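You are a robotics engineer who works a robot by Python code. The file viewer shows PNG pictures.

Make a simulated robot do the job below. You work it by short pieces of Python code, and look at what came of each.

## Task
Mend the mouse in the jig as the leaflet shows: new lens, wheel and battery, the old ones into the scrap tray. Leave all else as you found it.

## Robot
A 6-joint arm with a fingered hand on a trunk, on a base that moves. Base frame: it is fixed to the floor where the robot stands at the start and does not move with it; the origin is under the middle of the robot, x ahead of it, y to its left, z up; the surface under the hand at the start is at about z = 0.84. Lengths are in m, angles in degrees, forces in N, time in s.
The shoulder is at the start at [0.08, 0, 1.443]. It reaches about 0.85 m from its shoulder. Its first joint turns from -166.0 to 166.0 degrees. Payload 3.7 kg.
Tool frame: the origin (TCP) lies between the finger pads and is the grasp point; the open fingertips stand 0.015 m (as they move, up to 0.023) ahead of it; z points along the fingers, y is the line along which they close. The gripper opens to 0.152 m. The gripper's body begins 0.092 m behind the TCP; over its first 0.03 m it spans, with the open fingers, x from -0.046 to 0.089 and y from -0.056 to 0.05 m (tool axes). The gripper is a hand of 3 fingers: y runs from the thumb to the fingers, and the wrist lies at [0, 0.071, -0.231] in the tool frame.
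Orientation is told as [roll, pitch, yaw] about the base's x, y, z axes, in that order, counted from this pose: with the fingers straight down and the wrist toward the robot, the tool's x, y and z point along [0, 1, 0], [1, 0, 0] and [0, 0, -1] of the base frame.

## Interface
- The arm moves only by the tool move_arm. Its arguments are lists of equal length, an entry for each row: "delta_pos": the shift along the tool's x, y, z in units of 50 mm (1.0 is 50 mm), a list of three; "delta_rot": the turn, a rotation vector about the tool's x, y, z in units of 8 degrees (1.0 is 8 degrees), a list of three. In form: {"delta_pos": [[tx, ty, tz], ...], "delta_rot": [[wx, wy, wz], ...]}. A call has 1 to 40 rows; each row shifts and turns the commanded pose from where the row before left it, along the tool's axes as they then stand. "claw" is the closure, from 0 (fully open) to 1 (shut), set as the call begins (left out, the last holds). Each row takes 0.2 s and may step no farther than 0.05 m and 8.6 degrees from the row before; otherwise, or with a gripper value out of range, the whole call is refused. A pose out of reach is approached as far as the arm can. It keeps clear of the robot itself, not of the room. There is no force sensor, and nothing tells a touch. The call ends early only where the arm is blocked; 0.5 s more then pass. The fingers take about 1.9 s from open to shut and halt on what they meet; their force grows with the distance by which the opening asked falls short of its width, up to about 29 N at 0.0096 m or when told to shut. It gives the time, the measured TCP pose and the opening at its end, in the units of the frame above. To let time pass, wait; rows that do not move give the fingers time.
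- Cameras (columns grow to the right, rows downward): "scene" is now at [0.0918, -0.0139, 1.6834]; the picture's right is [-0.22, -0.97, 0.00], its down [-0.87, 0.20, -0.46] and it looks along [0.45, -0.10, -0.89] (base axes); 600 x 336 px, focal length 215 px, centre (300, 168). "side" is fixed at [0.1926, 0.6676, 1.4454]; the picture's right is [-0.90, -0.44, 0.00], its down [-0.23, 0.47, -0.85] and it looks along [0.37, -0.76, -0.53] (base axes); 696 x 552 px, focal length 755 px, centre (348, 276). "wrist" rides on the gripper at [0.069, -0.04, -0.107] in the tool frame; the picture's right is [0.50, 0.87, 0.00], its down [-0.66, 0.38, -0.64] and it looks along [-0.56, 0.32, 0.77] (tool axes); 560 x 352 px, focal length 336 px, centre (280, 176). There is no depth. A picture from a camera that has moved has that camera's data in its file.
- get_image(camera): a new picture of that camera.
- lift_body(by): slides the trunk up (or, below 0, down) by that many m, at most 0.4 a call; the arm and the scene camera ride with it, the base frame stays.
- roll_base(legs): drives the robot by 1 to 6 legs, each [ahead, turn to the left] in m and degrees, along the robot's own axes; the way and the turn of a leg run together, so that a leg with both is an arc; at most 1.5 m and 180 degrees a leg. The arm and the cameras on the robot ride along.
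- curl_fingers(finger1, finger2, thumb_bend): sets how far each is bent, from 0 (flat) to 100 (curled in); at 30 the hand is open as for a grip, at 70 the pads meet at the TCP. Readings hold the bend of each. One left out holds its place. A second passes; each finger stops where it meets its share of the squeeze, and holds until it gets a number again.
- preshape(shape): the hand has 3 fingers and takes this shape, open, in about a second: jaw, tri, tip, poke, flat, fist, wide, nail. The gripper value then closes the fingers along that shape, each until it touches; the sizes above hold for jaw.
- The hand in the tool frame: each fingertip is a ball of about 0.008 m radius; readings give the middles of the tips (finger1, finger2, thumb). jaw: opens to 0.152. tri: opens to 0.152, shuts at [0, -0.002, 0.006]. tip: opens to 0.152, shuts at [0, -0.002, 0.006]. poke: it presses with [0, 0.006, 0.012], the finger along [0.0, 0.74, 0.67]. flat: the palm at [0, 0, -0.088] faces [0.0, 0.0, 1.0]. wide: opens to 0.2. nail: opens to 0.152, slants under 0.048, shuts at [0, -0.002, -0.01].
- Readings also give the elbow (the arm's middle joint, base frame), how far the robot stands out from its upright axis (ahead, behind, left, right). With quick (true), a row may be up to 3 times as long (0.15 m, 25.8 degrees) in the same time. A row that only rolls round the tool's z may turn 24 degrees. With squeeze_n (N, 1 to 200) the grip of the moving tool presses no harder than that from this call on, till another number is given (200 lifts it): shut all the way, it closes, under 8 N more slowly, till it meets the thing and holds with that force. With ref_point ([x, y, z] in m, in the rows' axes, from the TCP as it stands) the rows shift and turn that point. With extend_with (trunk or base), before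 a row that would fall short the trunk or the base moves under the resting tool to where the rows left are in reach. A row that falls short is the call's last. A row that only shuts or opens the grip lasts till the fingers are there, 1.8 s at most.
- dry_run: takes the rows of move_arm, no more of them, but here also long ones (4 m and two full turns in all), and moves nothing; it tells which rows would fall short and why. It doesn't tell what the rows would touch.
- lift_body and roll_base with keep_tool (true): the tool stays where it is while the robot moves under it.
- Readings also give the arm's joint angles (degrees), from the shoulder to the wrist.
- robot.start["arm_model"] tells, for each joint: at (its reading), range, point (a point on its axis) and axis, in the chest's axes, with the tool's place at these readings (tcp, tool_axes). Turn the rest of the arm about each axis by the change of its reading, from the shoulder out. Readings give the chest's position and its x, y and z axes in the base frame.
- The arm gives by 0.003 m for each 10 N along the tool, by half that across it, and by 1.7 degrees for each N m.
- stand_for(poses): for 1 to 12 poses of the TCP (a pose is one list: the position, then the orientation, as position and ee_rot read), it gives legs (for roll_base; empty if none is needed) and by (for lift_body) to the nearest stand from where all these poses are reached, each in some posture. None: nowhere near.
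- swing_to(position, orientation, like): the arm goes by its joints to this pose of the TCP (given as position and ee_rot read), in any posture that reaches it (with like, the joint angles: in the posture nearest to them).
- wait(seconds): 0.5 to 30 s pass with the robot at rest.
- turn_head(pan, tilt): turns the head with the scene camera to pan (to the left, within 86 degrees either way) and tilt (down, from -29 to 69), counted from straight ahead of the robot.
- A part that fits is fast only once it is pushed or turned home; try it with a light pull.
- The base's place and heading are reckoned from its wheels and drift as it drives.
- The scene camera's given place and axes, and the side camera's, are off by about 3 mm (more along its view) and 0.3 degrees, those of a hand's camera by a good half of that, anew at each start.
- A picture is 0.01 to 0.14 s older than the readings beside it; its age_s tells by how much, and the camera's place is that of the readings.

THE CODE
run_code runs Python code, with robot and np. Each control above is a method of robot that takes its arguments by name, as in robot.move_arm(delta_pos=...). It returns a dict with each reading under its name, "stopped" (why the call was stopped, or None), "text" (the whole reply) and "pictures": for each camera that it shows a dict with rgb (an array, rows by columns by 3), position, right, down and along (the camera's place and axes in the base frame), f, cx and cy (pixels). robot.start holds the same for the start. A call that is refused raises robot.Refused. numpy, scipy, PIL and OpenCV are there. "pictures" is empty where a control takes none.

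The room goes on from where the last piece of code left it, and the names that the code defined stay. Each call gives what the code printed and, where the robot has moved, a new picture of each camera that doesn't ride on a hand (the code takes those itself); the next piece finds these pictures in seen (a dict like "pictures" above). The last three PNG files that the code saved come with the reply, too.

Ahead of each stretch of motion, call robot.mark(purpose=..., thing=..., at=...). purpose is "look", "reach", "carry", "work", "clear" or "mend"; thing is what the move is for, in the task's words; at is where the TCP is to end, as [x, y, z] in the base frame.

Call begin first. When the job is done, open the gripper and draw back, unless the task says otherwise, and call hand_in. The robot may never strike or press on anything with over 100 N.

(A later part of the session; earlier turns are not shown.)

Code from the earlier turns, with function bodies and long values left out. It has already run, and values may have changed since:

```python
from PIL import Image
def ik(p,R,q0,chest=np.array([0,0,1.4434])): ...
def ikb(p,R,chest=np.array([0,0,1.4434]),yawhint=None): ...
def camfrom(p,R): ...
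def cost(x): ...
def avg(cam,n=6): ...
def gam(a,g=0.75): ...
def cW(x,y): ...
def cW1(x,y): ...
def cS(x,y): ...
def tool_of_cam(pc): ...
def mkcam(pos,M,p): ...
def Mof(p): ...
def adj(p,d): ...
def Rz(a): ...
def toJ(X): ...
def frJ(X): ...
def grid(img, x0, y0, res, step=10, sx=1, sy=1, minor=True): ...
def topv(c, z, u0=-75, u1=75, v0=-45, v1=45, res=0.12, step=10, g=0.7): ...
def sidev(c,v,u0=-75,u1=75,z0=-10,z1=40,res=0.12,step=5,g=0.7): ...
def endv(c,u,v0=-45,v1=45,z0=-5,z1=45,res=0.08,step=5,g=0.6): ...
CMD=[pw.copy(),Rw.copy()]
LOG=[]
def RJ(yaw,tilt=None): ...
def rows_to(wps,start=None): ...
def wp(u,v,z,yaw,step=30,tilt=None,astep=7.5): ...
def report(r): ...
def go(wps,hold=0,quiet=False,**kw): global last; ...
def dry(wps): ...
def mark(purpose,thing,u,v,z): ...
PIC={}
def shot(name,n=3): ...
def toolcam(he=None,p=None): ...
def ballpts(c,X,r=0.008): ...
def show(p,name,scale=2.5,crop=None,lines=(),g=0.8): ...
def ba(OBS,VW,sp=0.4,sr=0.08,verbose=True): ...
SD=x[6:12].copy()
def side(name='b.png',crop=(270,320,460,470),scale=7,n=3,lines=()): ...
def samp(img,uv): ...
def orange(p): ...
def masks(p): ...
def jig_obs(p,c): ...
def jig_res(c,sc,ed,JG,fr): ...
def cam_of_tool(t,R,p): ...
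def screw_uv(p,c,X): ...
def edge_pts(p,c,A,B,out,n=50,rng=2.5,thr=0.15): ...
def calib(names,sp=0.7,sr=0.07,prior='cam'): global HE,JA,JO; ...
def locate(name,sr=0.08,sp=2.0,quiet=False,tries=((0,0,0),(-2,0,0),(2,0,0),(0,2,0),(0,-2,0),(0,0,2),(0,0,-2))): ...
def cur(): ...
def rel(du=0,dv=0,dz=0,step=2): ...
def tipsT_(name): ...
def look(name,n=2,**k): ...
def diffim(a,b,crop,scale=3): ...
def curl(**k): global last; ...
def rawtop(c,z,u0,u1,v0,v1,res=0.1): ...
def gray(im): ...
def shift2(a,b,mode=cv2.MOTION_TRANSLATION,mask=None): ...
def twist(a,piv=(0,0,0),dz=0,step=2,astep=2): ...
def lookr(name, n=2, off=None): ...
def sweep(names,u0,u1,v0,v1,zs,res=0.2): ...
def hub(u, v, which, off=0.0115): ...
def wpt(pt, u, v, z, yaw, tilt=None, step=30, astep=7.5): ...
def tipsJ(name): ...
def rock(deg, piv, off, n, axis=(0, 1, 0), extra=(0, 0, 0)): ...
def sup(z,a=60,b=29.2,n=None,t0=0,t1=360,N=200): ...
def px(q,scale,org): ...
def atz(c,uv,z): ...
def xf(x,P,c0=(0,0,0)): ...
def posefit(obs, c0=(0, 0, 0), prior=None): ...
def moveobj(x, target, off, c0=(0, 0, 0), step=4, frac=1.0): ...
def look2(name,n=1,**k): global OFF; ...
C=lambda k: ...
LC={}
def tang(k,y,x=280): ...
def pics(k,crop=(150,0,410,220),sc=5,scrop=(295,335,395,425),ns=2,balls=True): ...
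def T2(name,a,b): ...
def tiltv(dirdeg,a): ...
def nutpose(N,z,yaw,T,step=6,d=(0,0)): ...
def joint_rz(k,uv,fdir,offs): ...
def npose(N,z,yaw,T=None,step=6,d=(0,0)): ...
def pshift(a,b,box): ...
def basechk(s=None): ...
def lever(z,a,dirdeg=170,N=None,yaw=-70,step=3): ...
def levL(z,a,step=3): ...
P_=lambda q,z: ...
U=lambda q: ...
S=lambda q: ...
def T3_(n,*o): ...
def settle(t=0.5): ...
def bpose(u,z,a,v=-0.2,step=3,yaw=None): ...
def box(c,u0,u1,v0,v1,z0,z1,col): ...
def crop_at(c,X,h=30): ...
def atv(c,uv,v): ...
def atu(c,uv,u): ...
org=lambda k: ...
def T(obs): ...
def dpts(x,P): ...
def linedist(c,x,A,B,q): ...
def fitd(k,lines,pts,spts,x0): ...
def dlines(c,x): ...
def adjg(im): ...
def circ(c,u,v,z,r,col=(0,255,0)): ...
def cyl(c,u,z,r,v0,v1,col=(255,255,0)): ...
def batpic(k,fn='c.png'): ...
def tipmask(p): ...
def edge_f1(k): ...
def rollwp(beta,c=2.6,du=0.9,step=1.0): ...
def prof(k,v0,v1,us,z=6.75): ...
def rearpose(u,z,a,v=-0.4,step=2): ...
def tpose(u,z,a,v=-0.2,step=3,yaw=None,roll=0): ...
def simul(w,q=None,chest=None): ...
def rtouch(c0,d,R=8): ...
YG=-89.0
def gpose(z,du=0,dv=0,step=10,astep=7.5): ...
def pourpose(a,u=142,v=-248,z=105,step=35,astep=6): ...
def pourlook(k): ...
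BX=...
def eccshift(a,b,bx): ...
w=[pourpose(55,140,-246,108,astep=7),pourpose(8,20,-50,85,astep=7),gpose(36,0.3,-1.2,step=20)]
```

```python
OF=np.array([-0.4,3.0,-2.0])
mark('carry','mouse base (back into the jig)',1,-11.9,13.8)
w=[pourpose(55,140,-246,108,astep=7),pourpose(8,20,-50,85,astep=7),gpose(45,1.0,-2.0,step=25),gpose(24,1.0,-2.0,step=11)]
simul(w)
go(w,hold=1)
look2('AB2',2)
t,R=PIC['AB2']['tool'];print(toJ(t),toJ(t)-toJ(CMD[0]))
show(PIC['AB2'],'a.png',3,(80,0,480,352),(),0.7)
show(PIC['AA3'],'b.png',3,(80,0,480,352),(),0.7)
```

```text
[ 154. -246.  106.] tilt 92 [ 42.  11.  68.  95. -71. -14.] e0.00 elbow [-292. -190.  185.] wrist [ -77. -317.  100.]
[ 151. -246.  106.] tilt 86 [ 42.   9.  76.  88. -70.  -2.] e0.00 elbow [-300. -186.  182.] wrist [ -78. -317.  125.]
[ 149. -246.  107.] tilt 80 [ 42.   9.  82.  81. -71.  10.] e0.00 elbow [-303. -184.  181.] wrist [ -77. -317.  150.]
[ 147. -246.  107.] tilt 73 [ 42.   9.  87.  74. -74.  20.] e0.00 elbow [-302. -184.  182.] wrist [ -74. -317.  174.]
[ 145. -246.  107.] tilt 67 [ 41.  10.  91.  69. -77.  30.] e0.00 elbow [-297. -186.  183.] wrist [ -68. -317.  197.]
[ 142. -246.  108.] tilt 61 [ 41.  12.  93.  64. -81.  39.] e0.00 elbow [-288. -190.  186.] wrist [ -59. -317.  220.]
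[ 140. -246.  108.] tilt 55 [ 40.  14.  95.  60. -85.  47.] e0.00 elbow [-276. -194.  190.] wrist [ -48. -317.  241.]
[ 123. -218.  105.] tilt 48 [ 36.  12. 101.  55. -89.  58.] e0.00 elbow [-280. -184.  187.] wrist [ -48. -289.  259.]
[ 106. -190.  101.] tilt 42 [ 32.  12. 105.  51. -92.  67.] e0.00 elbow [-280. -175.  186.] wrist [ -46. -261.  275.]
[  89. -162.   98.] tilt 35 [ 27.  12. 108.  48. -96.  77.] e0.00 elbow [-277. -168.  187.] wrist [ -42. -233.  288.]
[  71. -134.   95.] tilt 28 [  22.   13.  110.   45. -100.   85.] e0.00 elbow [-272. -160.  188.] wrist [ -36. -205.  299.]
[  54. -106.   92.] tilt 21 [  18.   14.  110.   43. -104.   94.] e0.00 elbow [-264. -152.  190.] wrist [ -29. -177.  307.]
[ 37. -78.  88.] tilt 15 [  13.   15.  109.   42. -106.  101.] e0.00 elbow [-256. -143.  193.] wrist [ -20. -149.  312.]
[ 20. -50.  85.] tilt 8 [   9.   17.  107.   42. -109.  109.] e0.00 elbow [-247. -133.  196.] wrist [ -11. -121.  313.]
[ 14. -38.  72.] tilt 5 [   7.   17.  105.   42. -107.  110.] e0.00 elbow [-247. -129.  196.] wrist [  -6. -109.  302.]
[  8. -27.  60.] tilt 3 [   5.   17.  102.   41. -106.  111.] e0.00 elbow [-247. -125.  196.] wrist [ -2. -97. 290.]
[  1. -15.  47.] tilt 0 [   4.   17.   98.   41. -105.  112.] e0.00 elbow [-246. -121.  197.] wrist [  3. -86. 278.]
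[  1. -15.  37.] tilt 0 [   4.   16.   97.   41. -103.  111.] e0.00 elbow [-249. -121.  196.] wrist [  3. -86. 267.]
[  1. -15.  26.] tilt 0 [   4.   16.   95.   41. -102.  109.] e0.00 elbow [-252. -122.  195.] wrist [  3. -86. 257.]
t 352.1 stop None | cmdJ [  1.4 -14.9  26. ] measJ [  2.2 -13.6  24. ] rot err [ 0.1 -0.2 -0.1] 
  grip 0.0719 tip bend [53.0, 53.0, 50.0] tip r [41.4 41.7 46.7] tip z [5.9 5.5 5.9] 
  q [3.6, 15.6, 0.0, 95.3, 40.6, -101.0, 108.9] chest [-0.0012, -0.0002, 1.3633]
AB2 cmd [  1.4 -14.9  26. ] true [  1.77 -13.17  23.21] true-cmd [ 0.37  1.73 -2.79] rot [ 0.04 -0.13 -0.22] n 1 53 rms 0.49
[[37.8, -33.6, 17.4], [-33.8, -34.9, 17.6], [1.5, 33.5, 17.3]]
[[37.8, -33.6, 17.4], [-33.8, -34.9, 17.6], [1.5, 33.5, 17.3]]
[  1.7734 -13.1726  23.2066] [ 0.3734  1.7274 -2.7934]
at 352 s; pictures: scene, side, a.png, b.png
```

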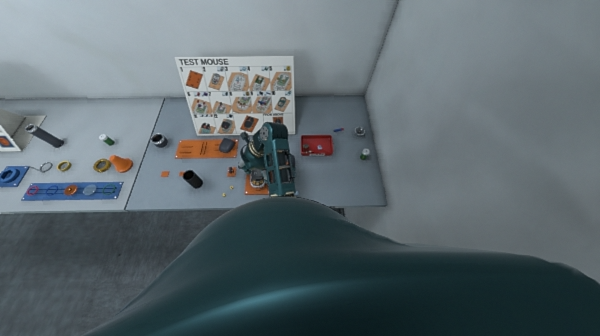

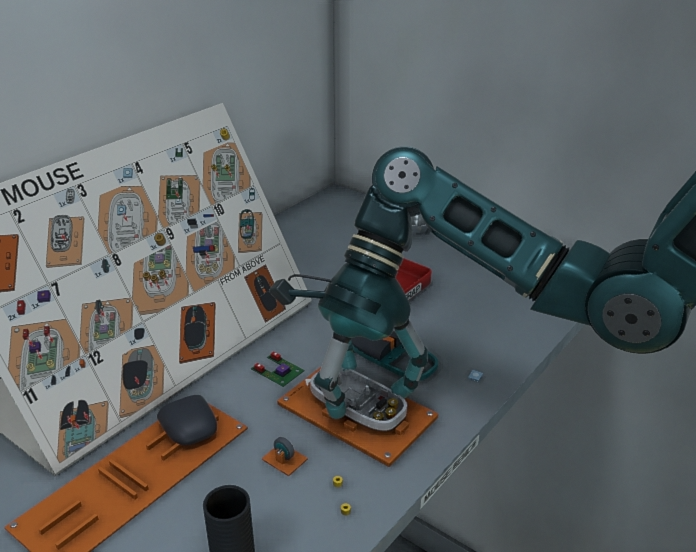

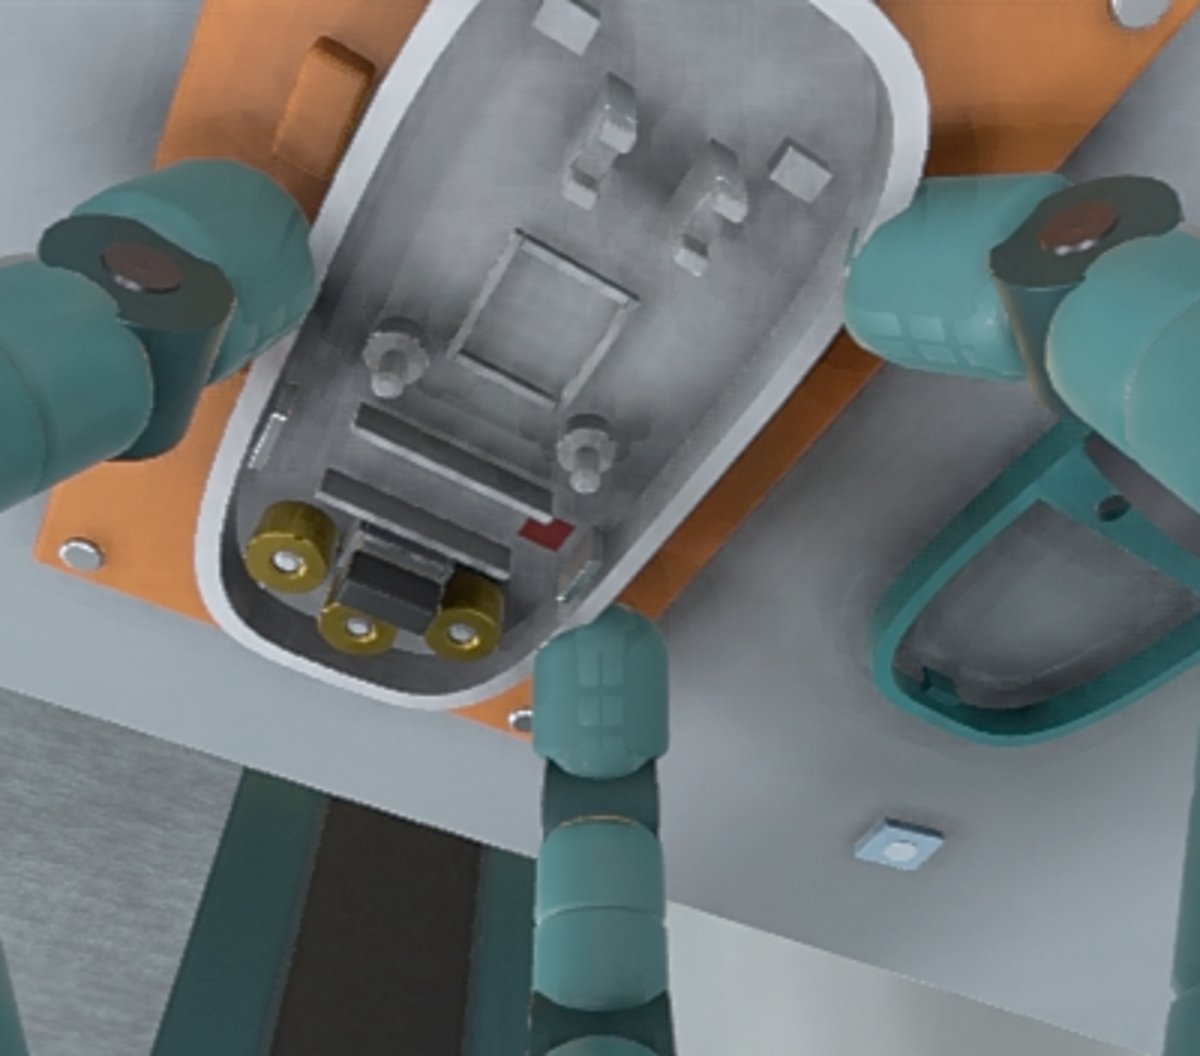

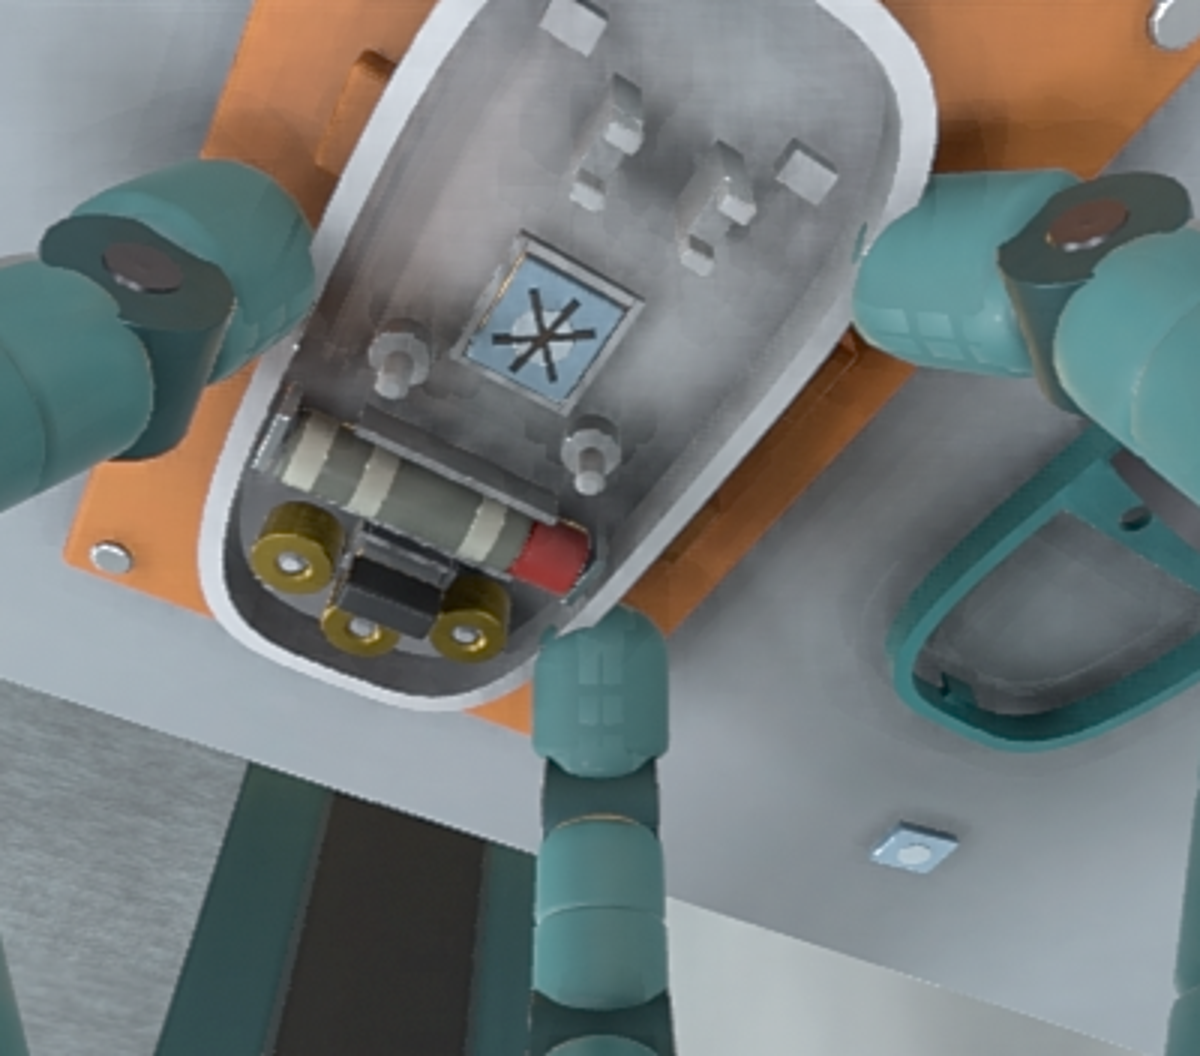

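```python
dz=23.2-13.8
def feat(k,dz):
    return topv(C(k),11.2+dz,-70,70,-42,42,res=0.1)
a=feat('AB2',dz);b=feat('AA2',0);c=feat('AA0',0)
Image.fromarray(a).save('a.png');Image.fromarray(b).save('b.png');Image.fromarray(c).save('c.png')
print(toJ(PIC['AA0']['tool'][0]))
```

```text
[  0.2756 -10.0264  29.1891]
at 352 s; pictures: a.png, b.png, c.png
```

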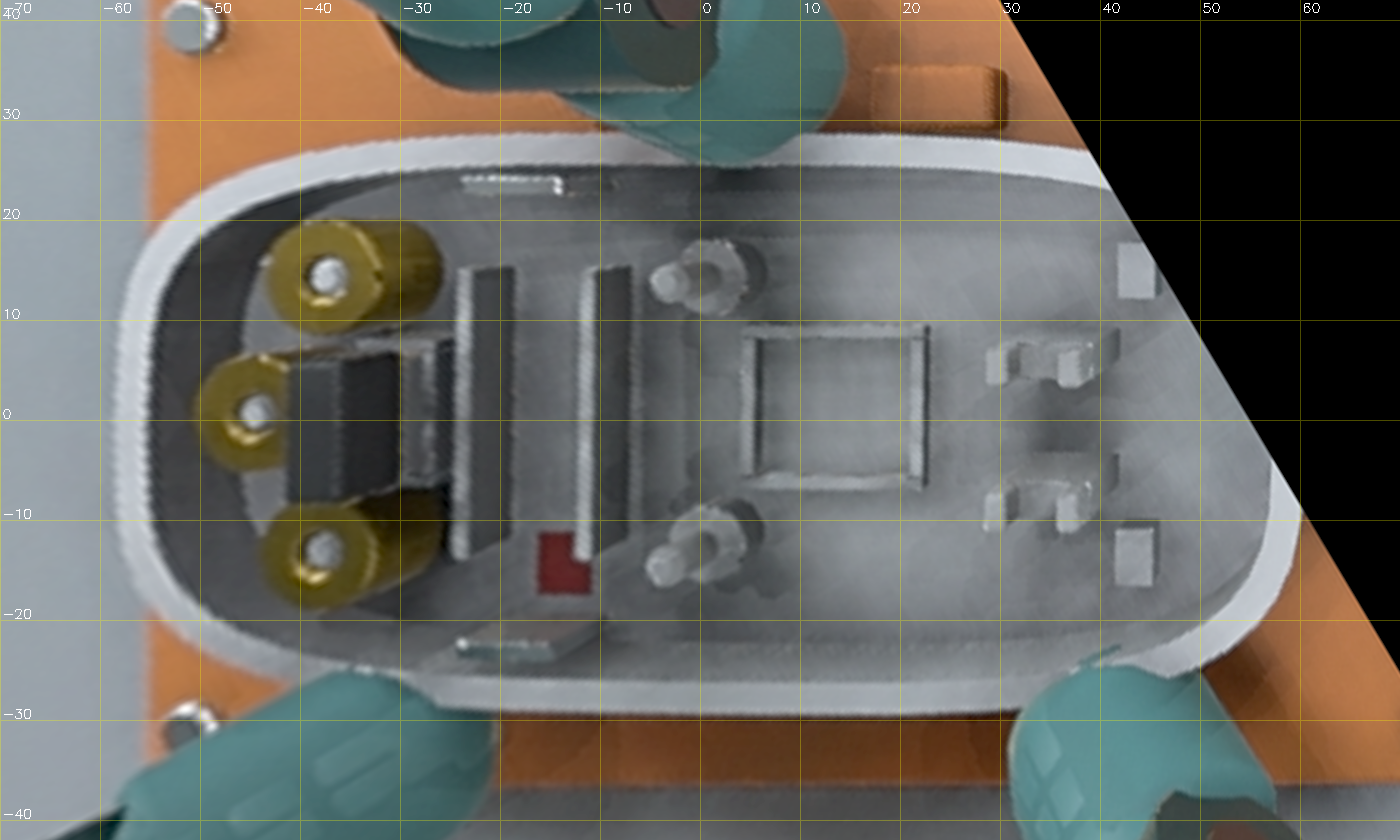

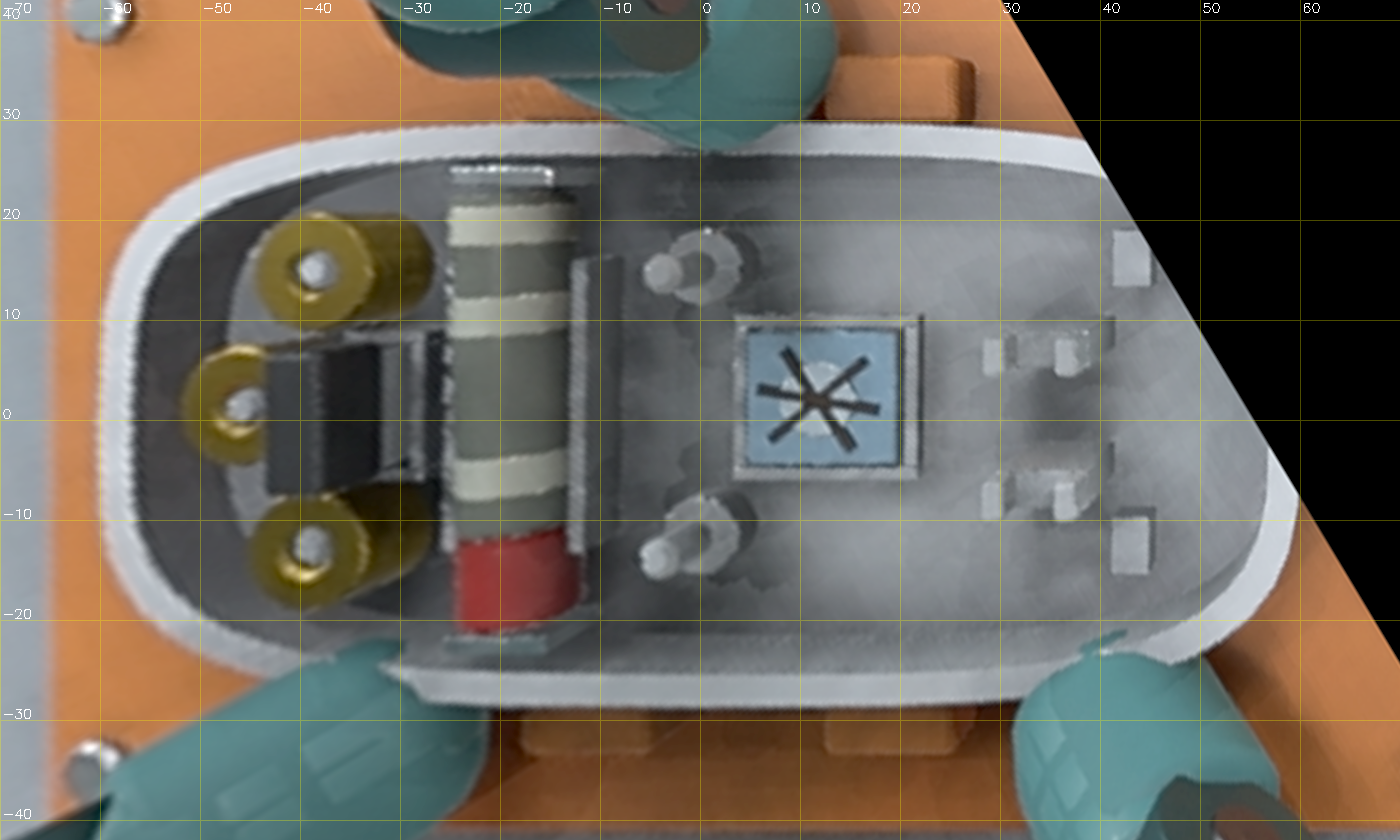

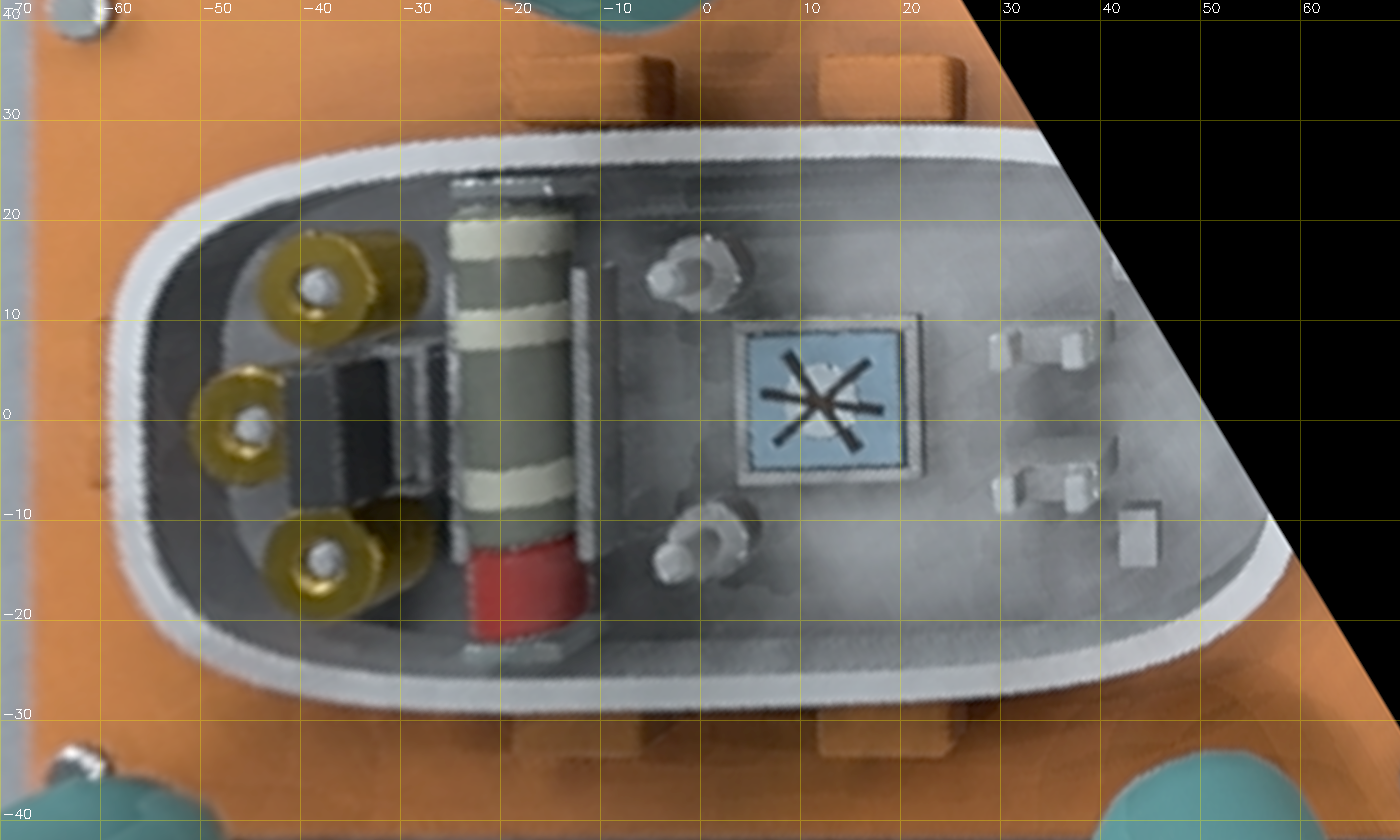

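```python
mark('carry','mouse base (back into the jig)',0.8,-12.8,13.6)
w=[wp(0.4,-14.5,23,YG+0.4,step=3),wp(0.4,-14.5,16.2,YG+0.4,step=3)]
go(w,hold=1)
look2('AB3',2)
a=topv(C('AB3'),11.2,-70,70,-42,42,res=0.1)
Image.fromarray(a).save('a.png')
s=basechk();show(adj(s,SD),'b.png',7,(290,350,440,460),(),0.7)
```

```text
t 353.8 stop None | cmdJ [  0.4 -14.5  16.2] measJ [  1.8 -12.3  13.8] rot err [ 0.3 -0.5 -0.1] 
  grip 0.0724 tip bend [53.0, 53.0, 50.0] tip r [42.  39.8 46.7] tip z [4.6 5.7 5.9] 
  q [3.5, 15.2, 0.0, 93.7, 40.5, -99.6, 107.3] chest [-0.001, -0.0005, 1.3633]
AB3 cmd [  0.4 -14.5  16.2] true [  1.52 -12.25  13.61] true-cmd [ 1.12  2.25 -2.59] rot [ 0.12 -0.39 -0.26] n 0 82 rms 0.64
[[38.2, -32.7, 9.2], [-32.3, -33.0, 7.6], [0.9, 34.5, 7.8]]
[[38.2, -32.7, 9.2], [-32.3, -33.0, 7.6], [0.9, 34.5, 7.8]]
  base px shift {'frontL': (0.17, -0.17, 0.65), 'rear': (-0.5, 0.33, 0.94), 'wL': (-1.0, 0.33, 0.93)}
at 354 s; pictures: scene, side, a.png, b.png
```

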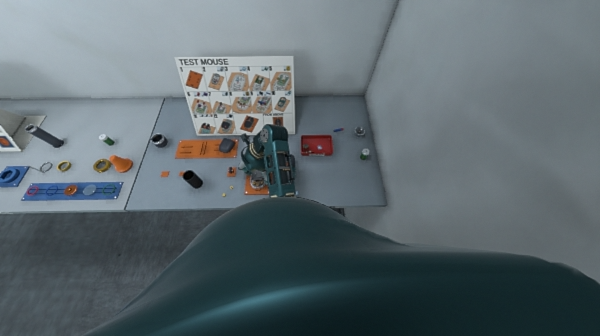

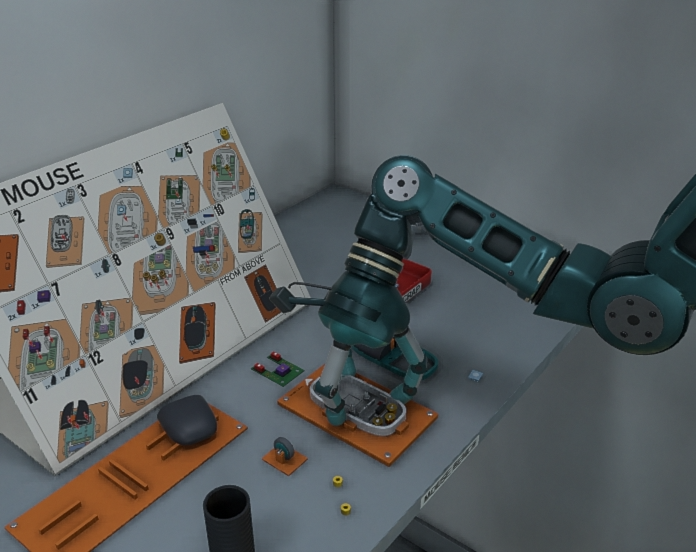

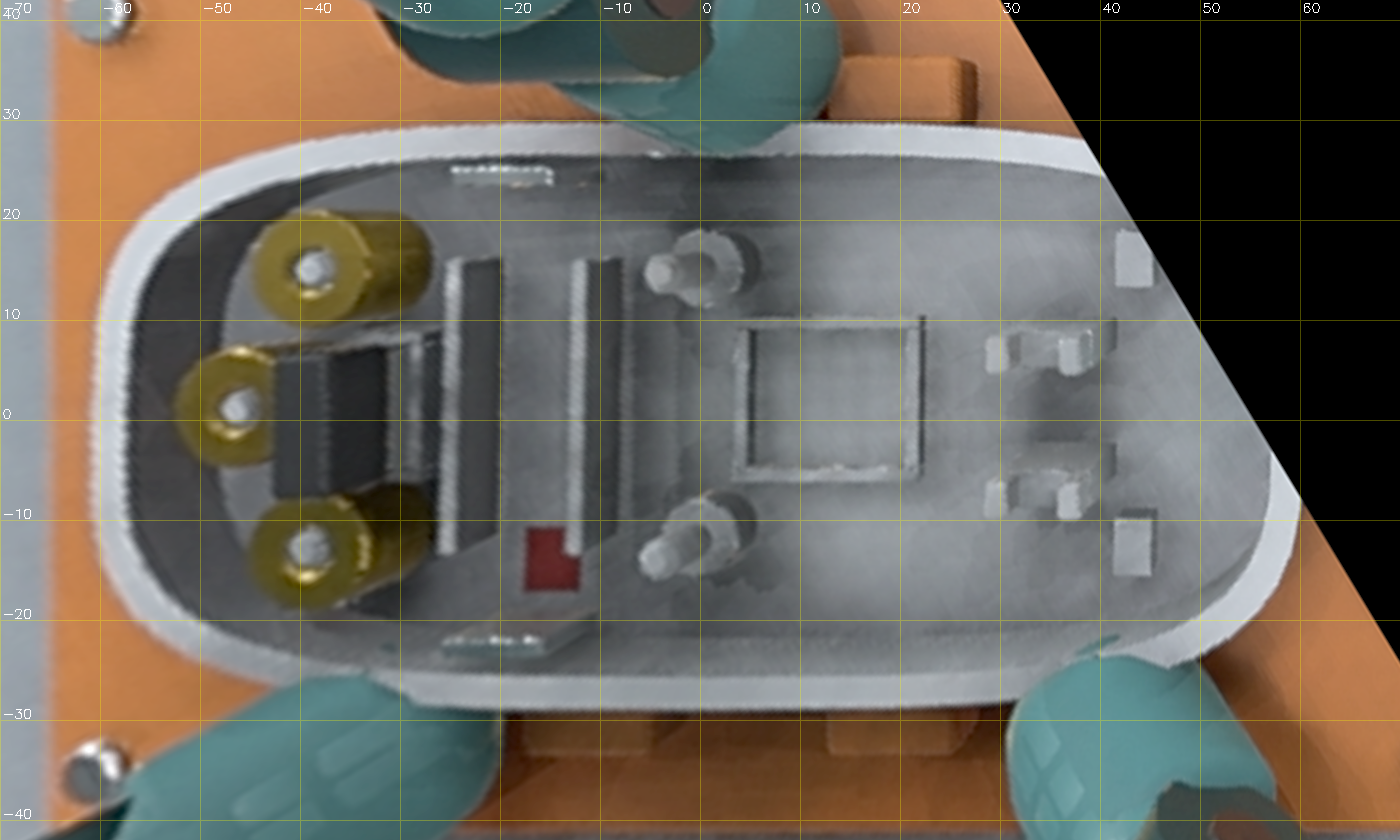

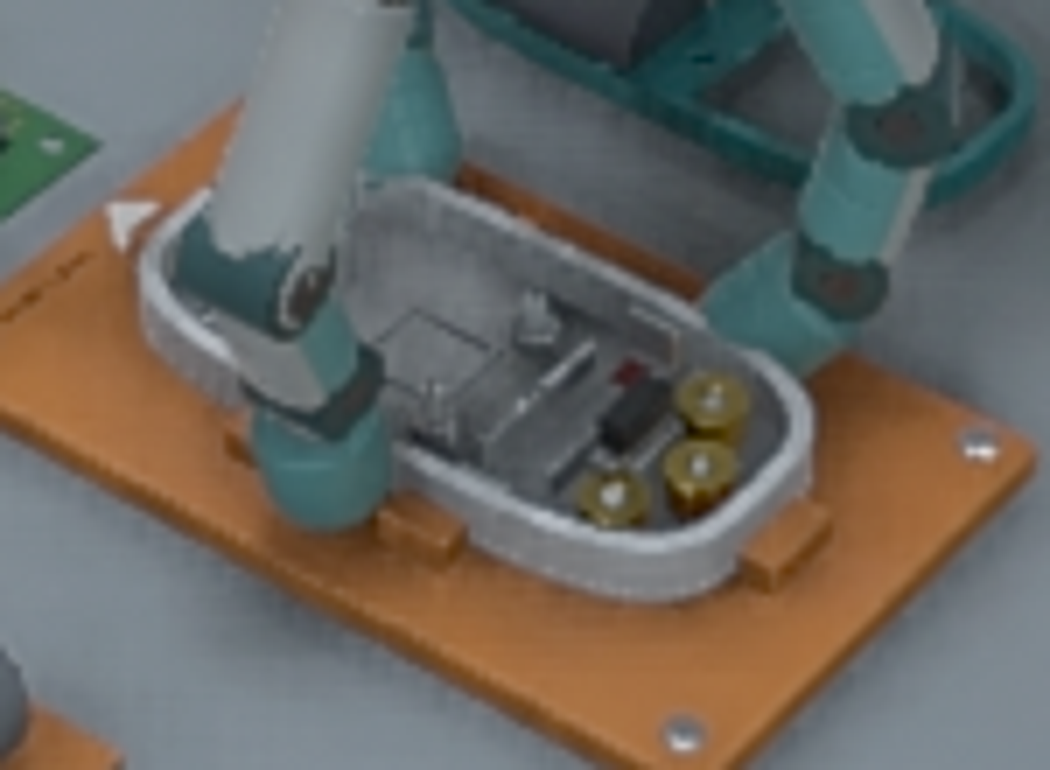

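```python
mark('clear','mouse base',1,-12,74)
go([wp(0.4,-14.5,15.9,YG+0.4,step=3)],hold=3,claw=0.39)
r=robot.lift_body(by=0.06);CMD[0]=CMD[0]+np.array([0,0,0.06]);LOG.append((CMD[0].copy(),CMD[1].copy(),{a:v for a,v in r.items() if a!='pictures'}));report(r)
look2('AB4',3)
Image.fromarray(topv(C('AB4'),11.2,-70,70,-42,42,res=0.1)).save('a.png')
s=basechk();PIC['sAB4']=s;show(adj(s,SD),'b.png',7,(290,350,440,460),(),0.7)
show(PIC['AB4'],'c.png',2.5,None,(),0.7)
```

```text
t 355.6 stop None | cmdJ [  0.4 -14.5  15.9] measJ [  1.6 -12.5  13.6] rot err [ 0.2 -0.4 -0.1] 
  grip 0.0927 tip bend [45.0, 45.0, 46.0] tip r [56.1 55.7 55.6] tip z [6.1 6.3 5.8] 
  q [3.4, 15.2, 0.0, 93.7, 40.4, -99.7, 107.3] chest [-0.0013, -0.0003, 1.3633]
t 356.9 stop None | cmdJ [  0.4 -14.5  75.9] measJ [  1.8 -12.2  71.6] rot err [ 0.1 -0.3 -0.2] 
  grip 0.0925 tip bend [45.0, 45.0, 46.0] tip r [56.1 55.7 55.6] tip z [6.1 6.3 5.8] 
  q [3.4, 15.1, 0.0, 93.4, 40.4, -99.4, 107.1] chest [-0.0004, -0.0004, 1.4221]
AB4 cmd [  0.4 -14.5  75.9] true [ -0.44 -12.11  71.52] true-cmd [-0.84  2.39 -4.38] rot [ 0.03 -0.06 -0.15] n 2 102 rms 0.41
[[48.5, -39.5, 65.5], [-48.2, -40.7, 65.2], [-1.7, 43.5, 65.7]]
[[48.5, -39.5, 65.5], [-48.2, -40.7, 65.2], [-1.7, 43.5, 65.7]]
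  base px shift {'frontL': (0.17, 0.33, 0.63), 'rear': (-0.5, 0.83, 0.92), 'wL': (-0.67, 0.67, 0.94)}
at 357 s; pictures: scene, side, a.png, b.png, c.png
```

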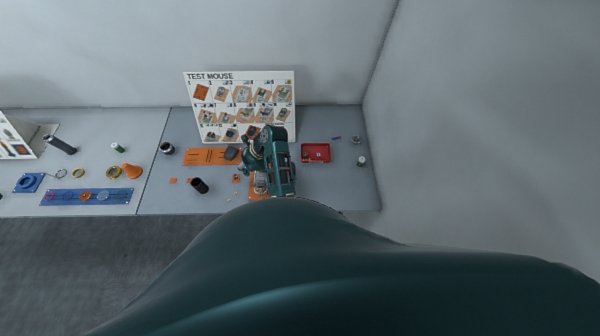

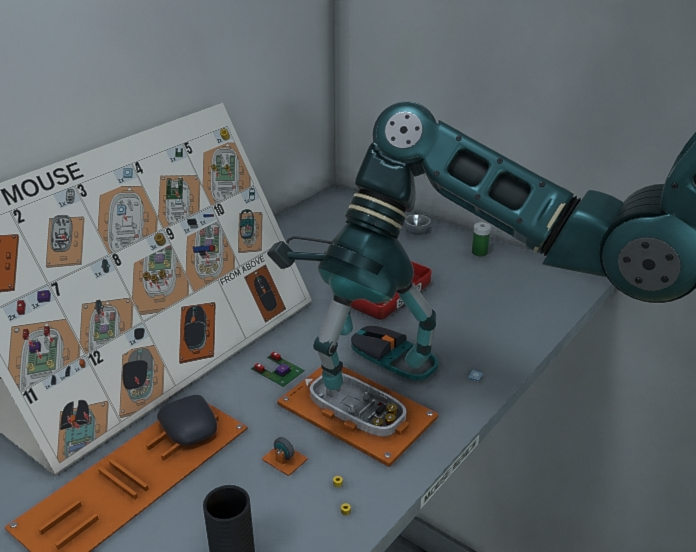

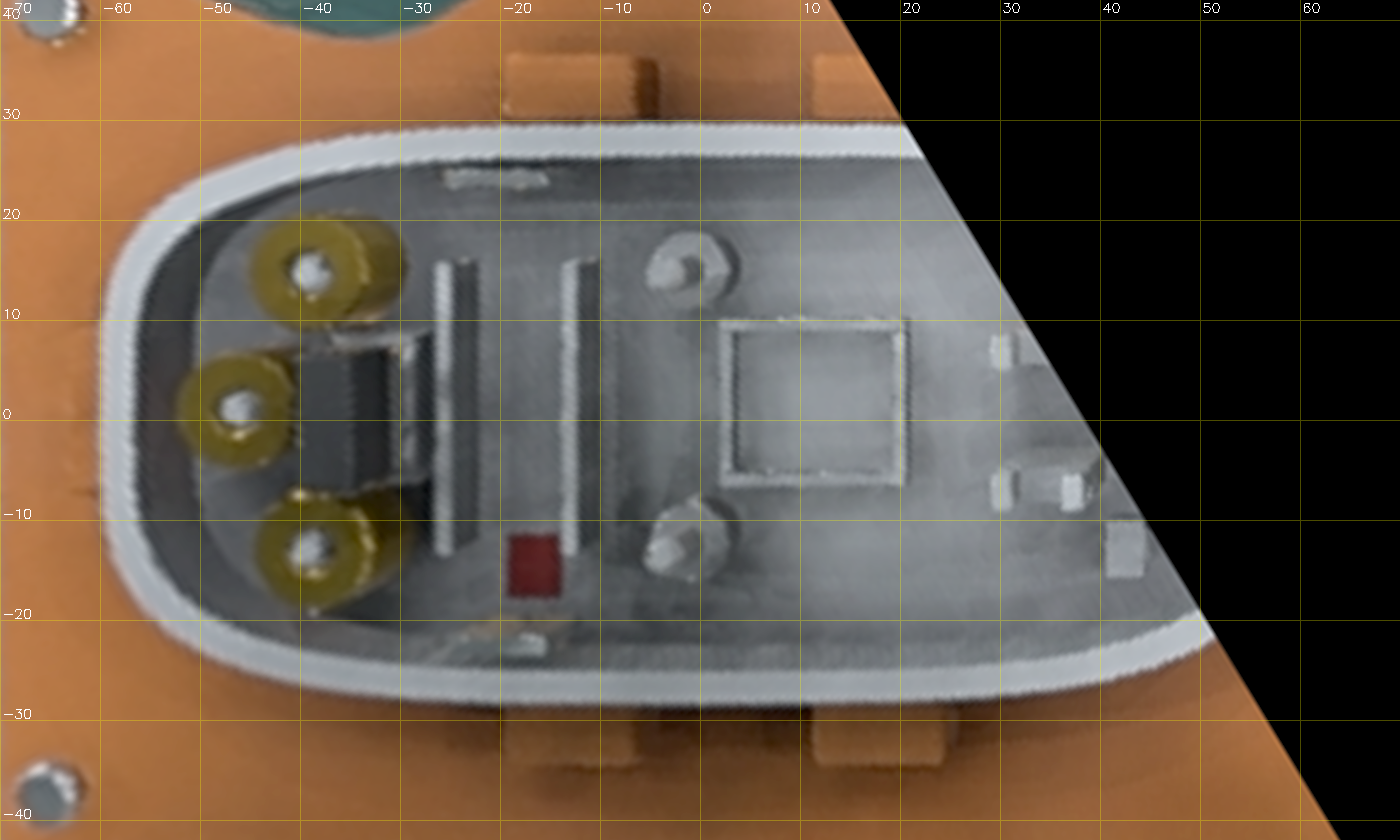

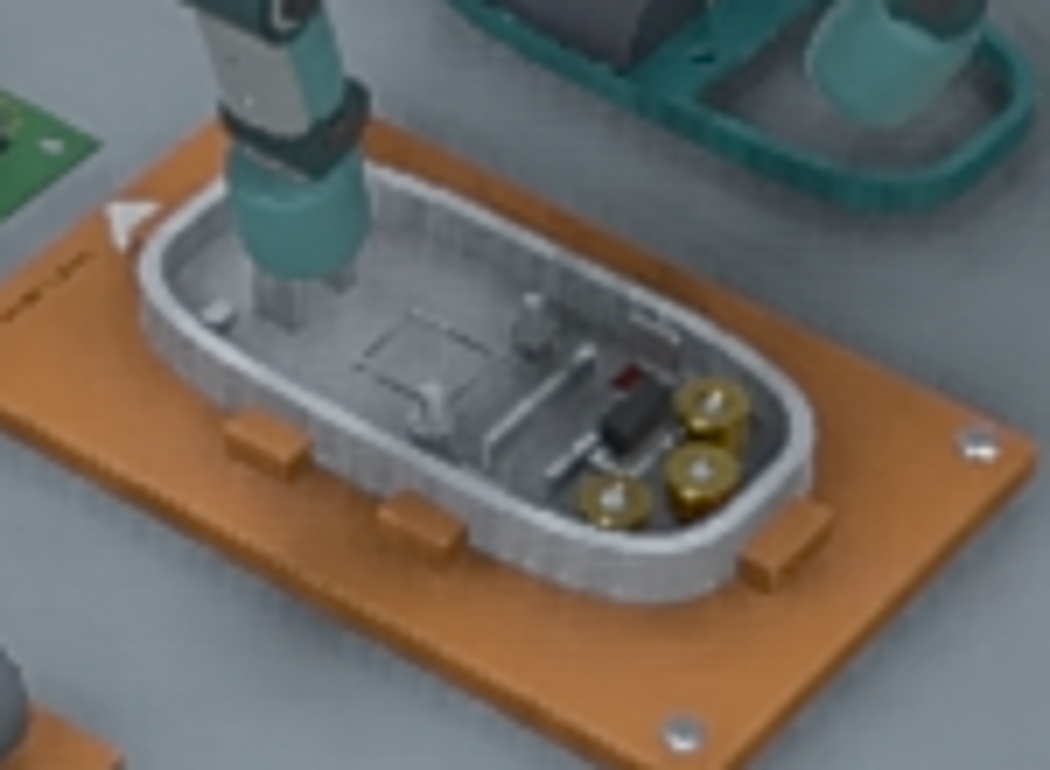

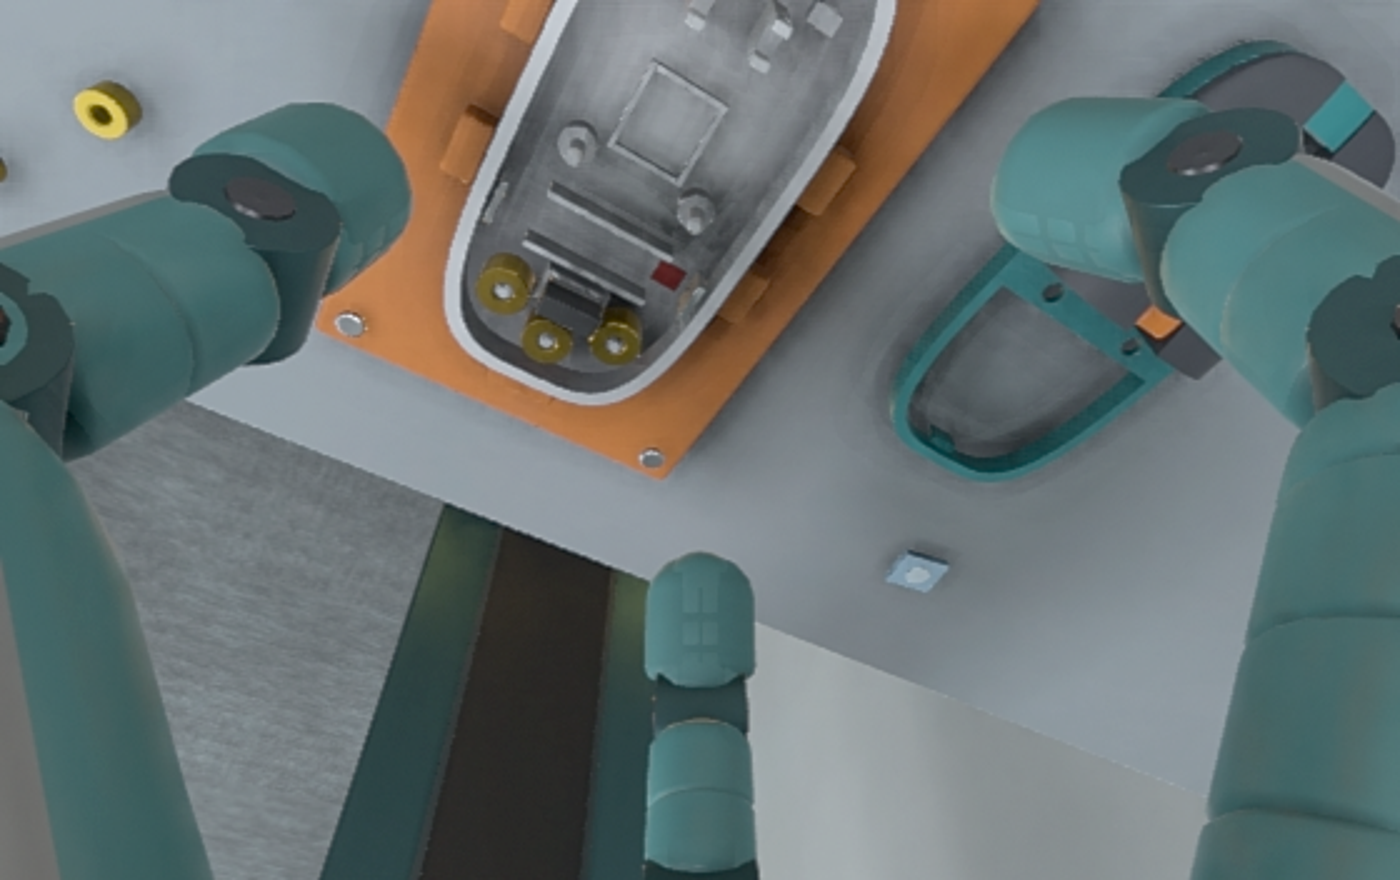

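```python
print([k for k in PIC if k.startswith('s')])
show(PIC['sU6'],'a.png',7,(220,290,360,420),(),0.6)
show(PIC['S2'],'b.png',4,(120,0,440,260),(),0.6)
im=[topv(C(k),-9.8+2.6,-95,-60,-160,-125,res=0.07,step=5) for k in ['AB4','AB2','AA3']]
Image.fromarray(np.hstack(im)).save('c.png')
print(LC)
```

```text
['sJ1', 'sJ7', 'sJ8', 'sK0', 'sK1', 'sK2', 'sK3', 'sK4', 'sK5', 'sK6', 'sK8', 'sK9', 'sL0', 'sL1', 'sL2', 'sL5', 'sL6', 'sL7', 'sM0', 'sM1', 'sM3', 'sM5', 'sLens', 'sN0', 'sN1', 'sN3', 'sN5', 'sN8', 'sN9', 'sO0', 'sO1', 'sO2', 'sO3', 'sP0', 'sP1', 'sQ0', 'sQ1', 'sQ3', 'sQ4', 'sQ5', 'sQ6', 'sQ8', 'sR0', 'sR2', 'sR4', 'sR5', 'sR6', 'sR7', 'sR8', 'sR9', 'sS0', 'sS3', 'sS5', 'sS6', 'sS7', 'sS9', 'sT0', 'sT2', 'sT3', 'sT5', 'sU0', 'sU2', 'sU3', 'sU4', 'sU6', 'sV0', 'sV1', 'sV2', 'sV3', 'sV4', 'sV5', 'sV6', 'sV8', 'sV9', 'sW0', 'sW1', 'sW2', 'sX0', 'sX1', 'sX3', 'sX4', 'sX5', 'sX6', 'sX7', 'sX9', 'sY0', 'sY1', 'sY2', 'sY3', 'sY5', 'sY7', 'sY8', 'sY9', 'sZ0', 'sAA0', 'sAA3', 'sAA4', 'sAA5', 'sAA6', 'sAA7', 'sAA8', 'sAB0', 'sAB1', 'sAB4']
{'FL': array([ -72.3425, -134.1549,   -7.2738]), 'RL': array([ -85.6924, -136.4086,   -6.6507]), 'RR': array([ -82.8311, -152.3823,   -6.6522]), 'FR': array([ -69.0151, -150.3567,   -6.6129])}
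at 357 s; pictures: a.png, b.png, c.png
```

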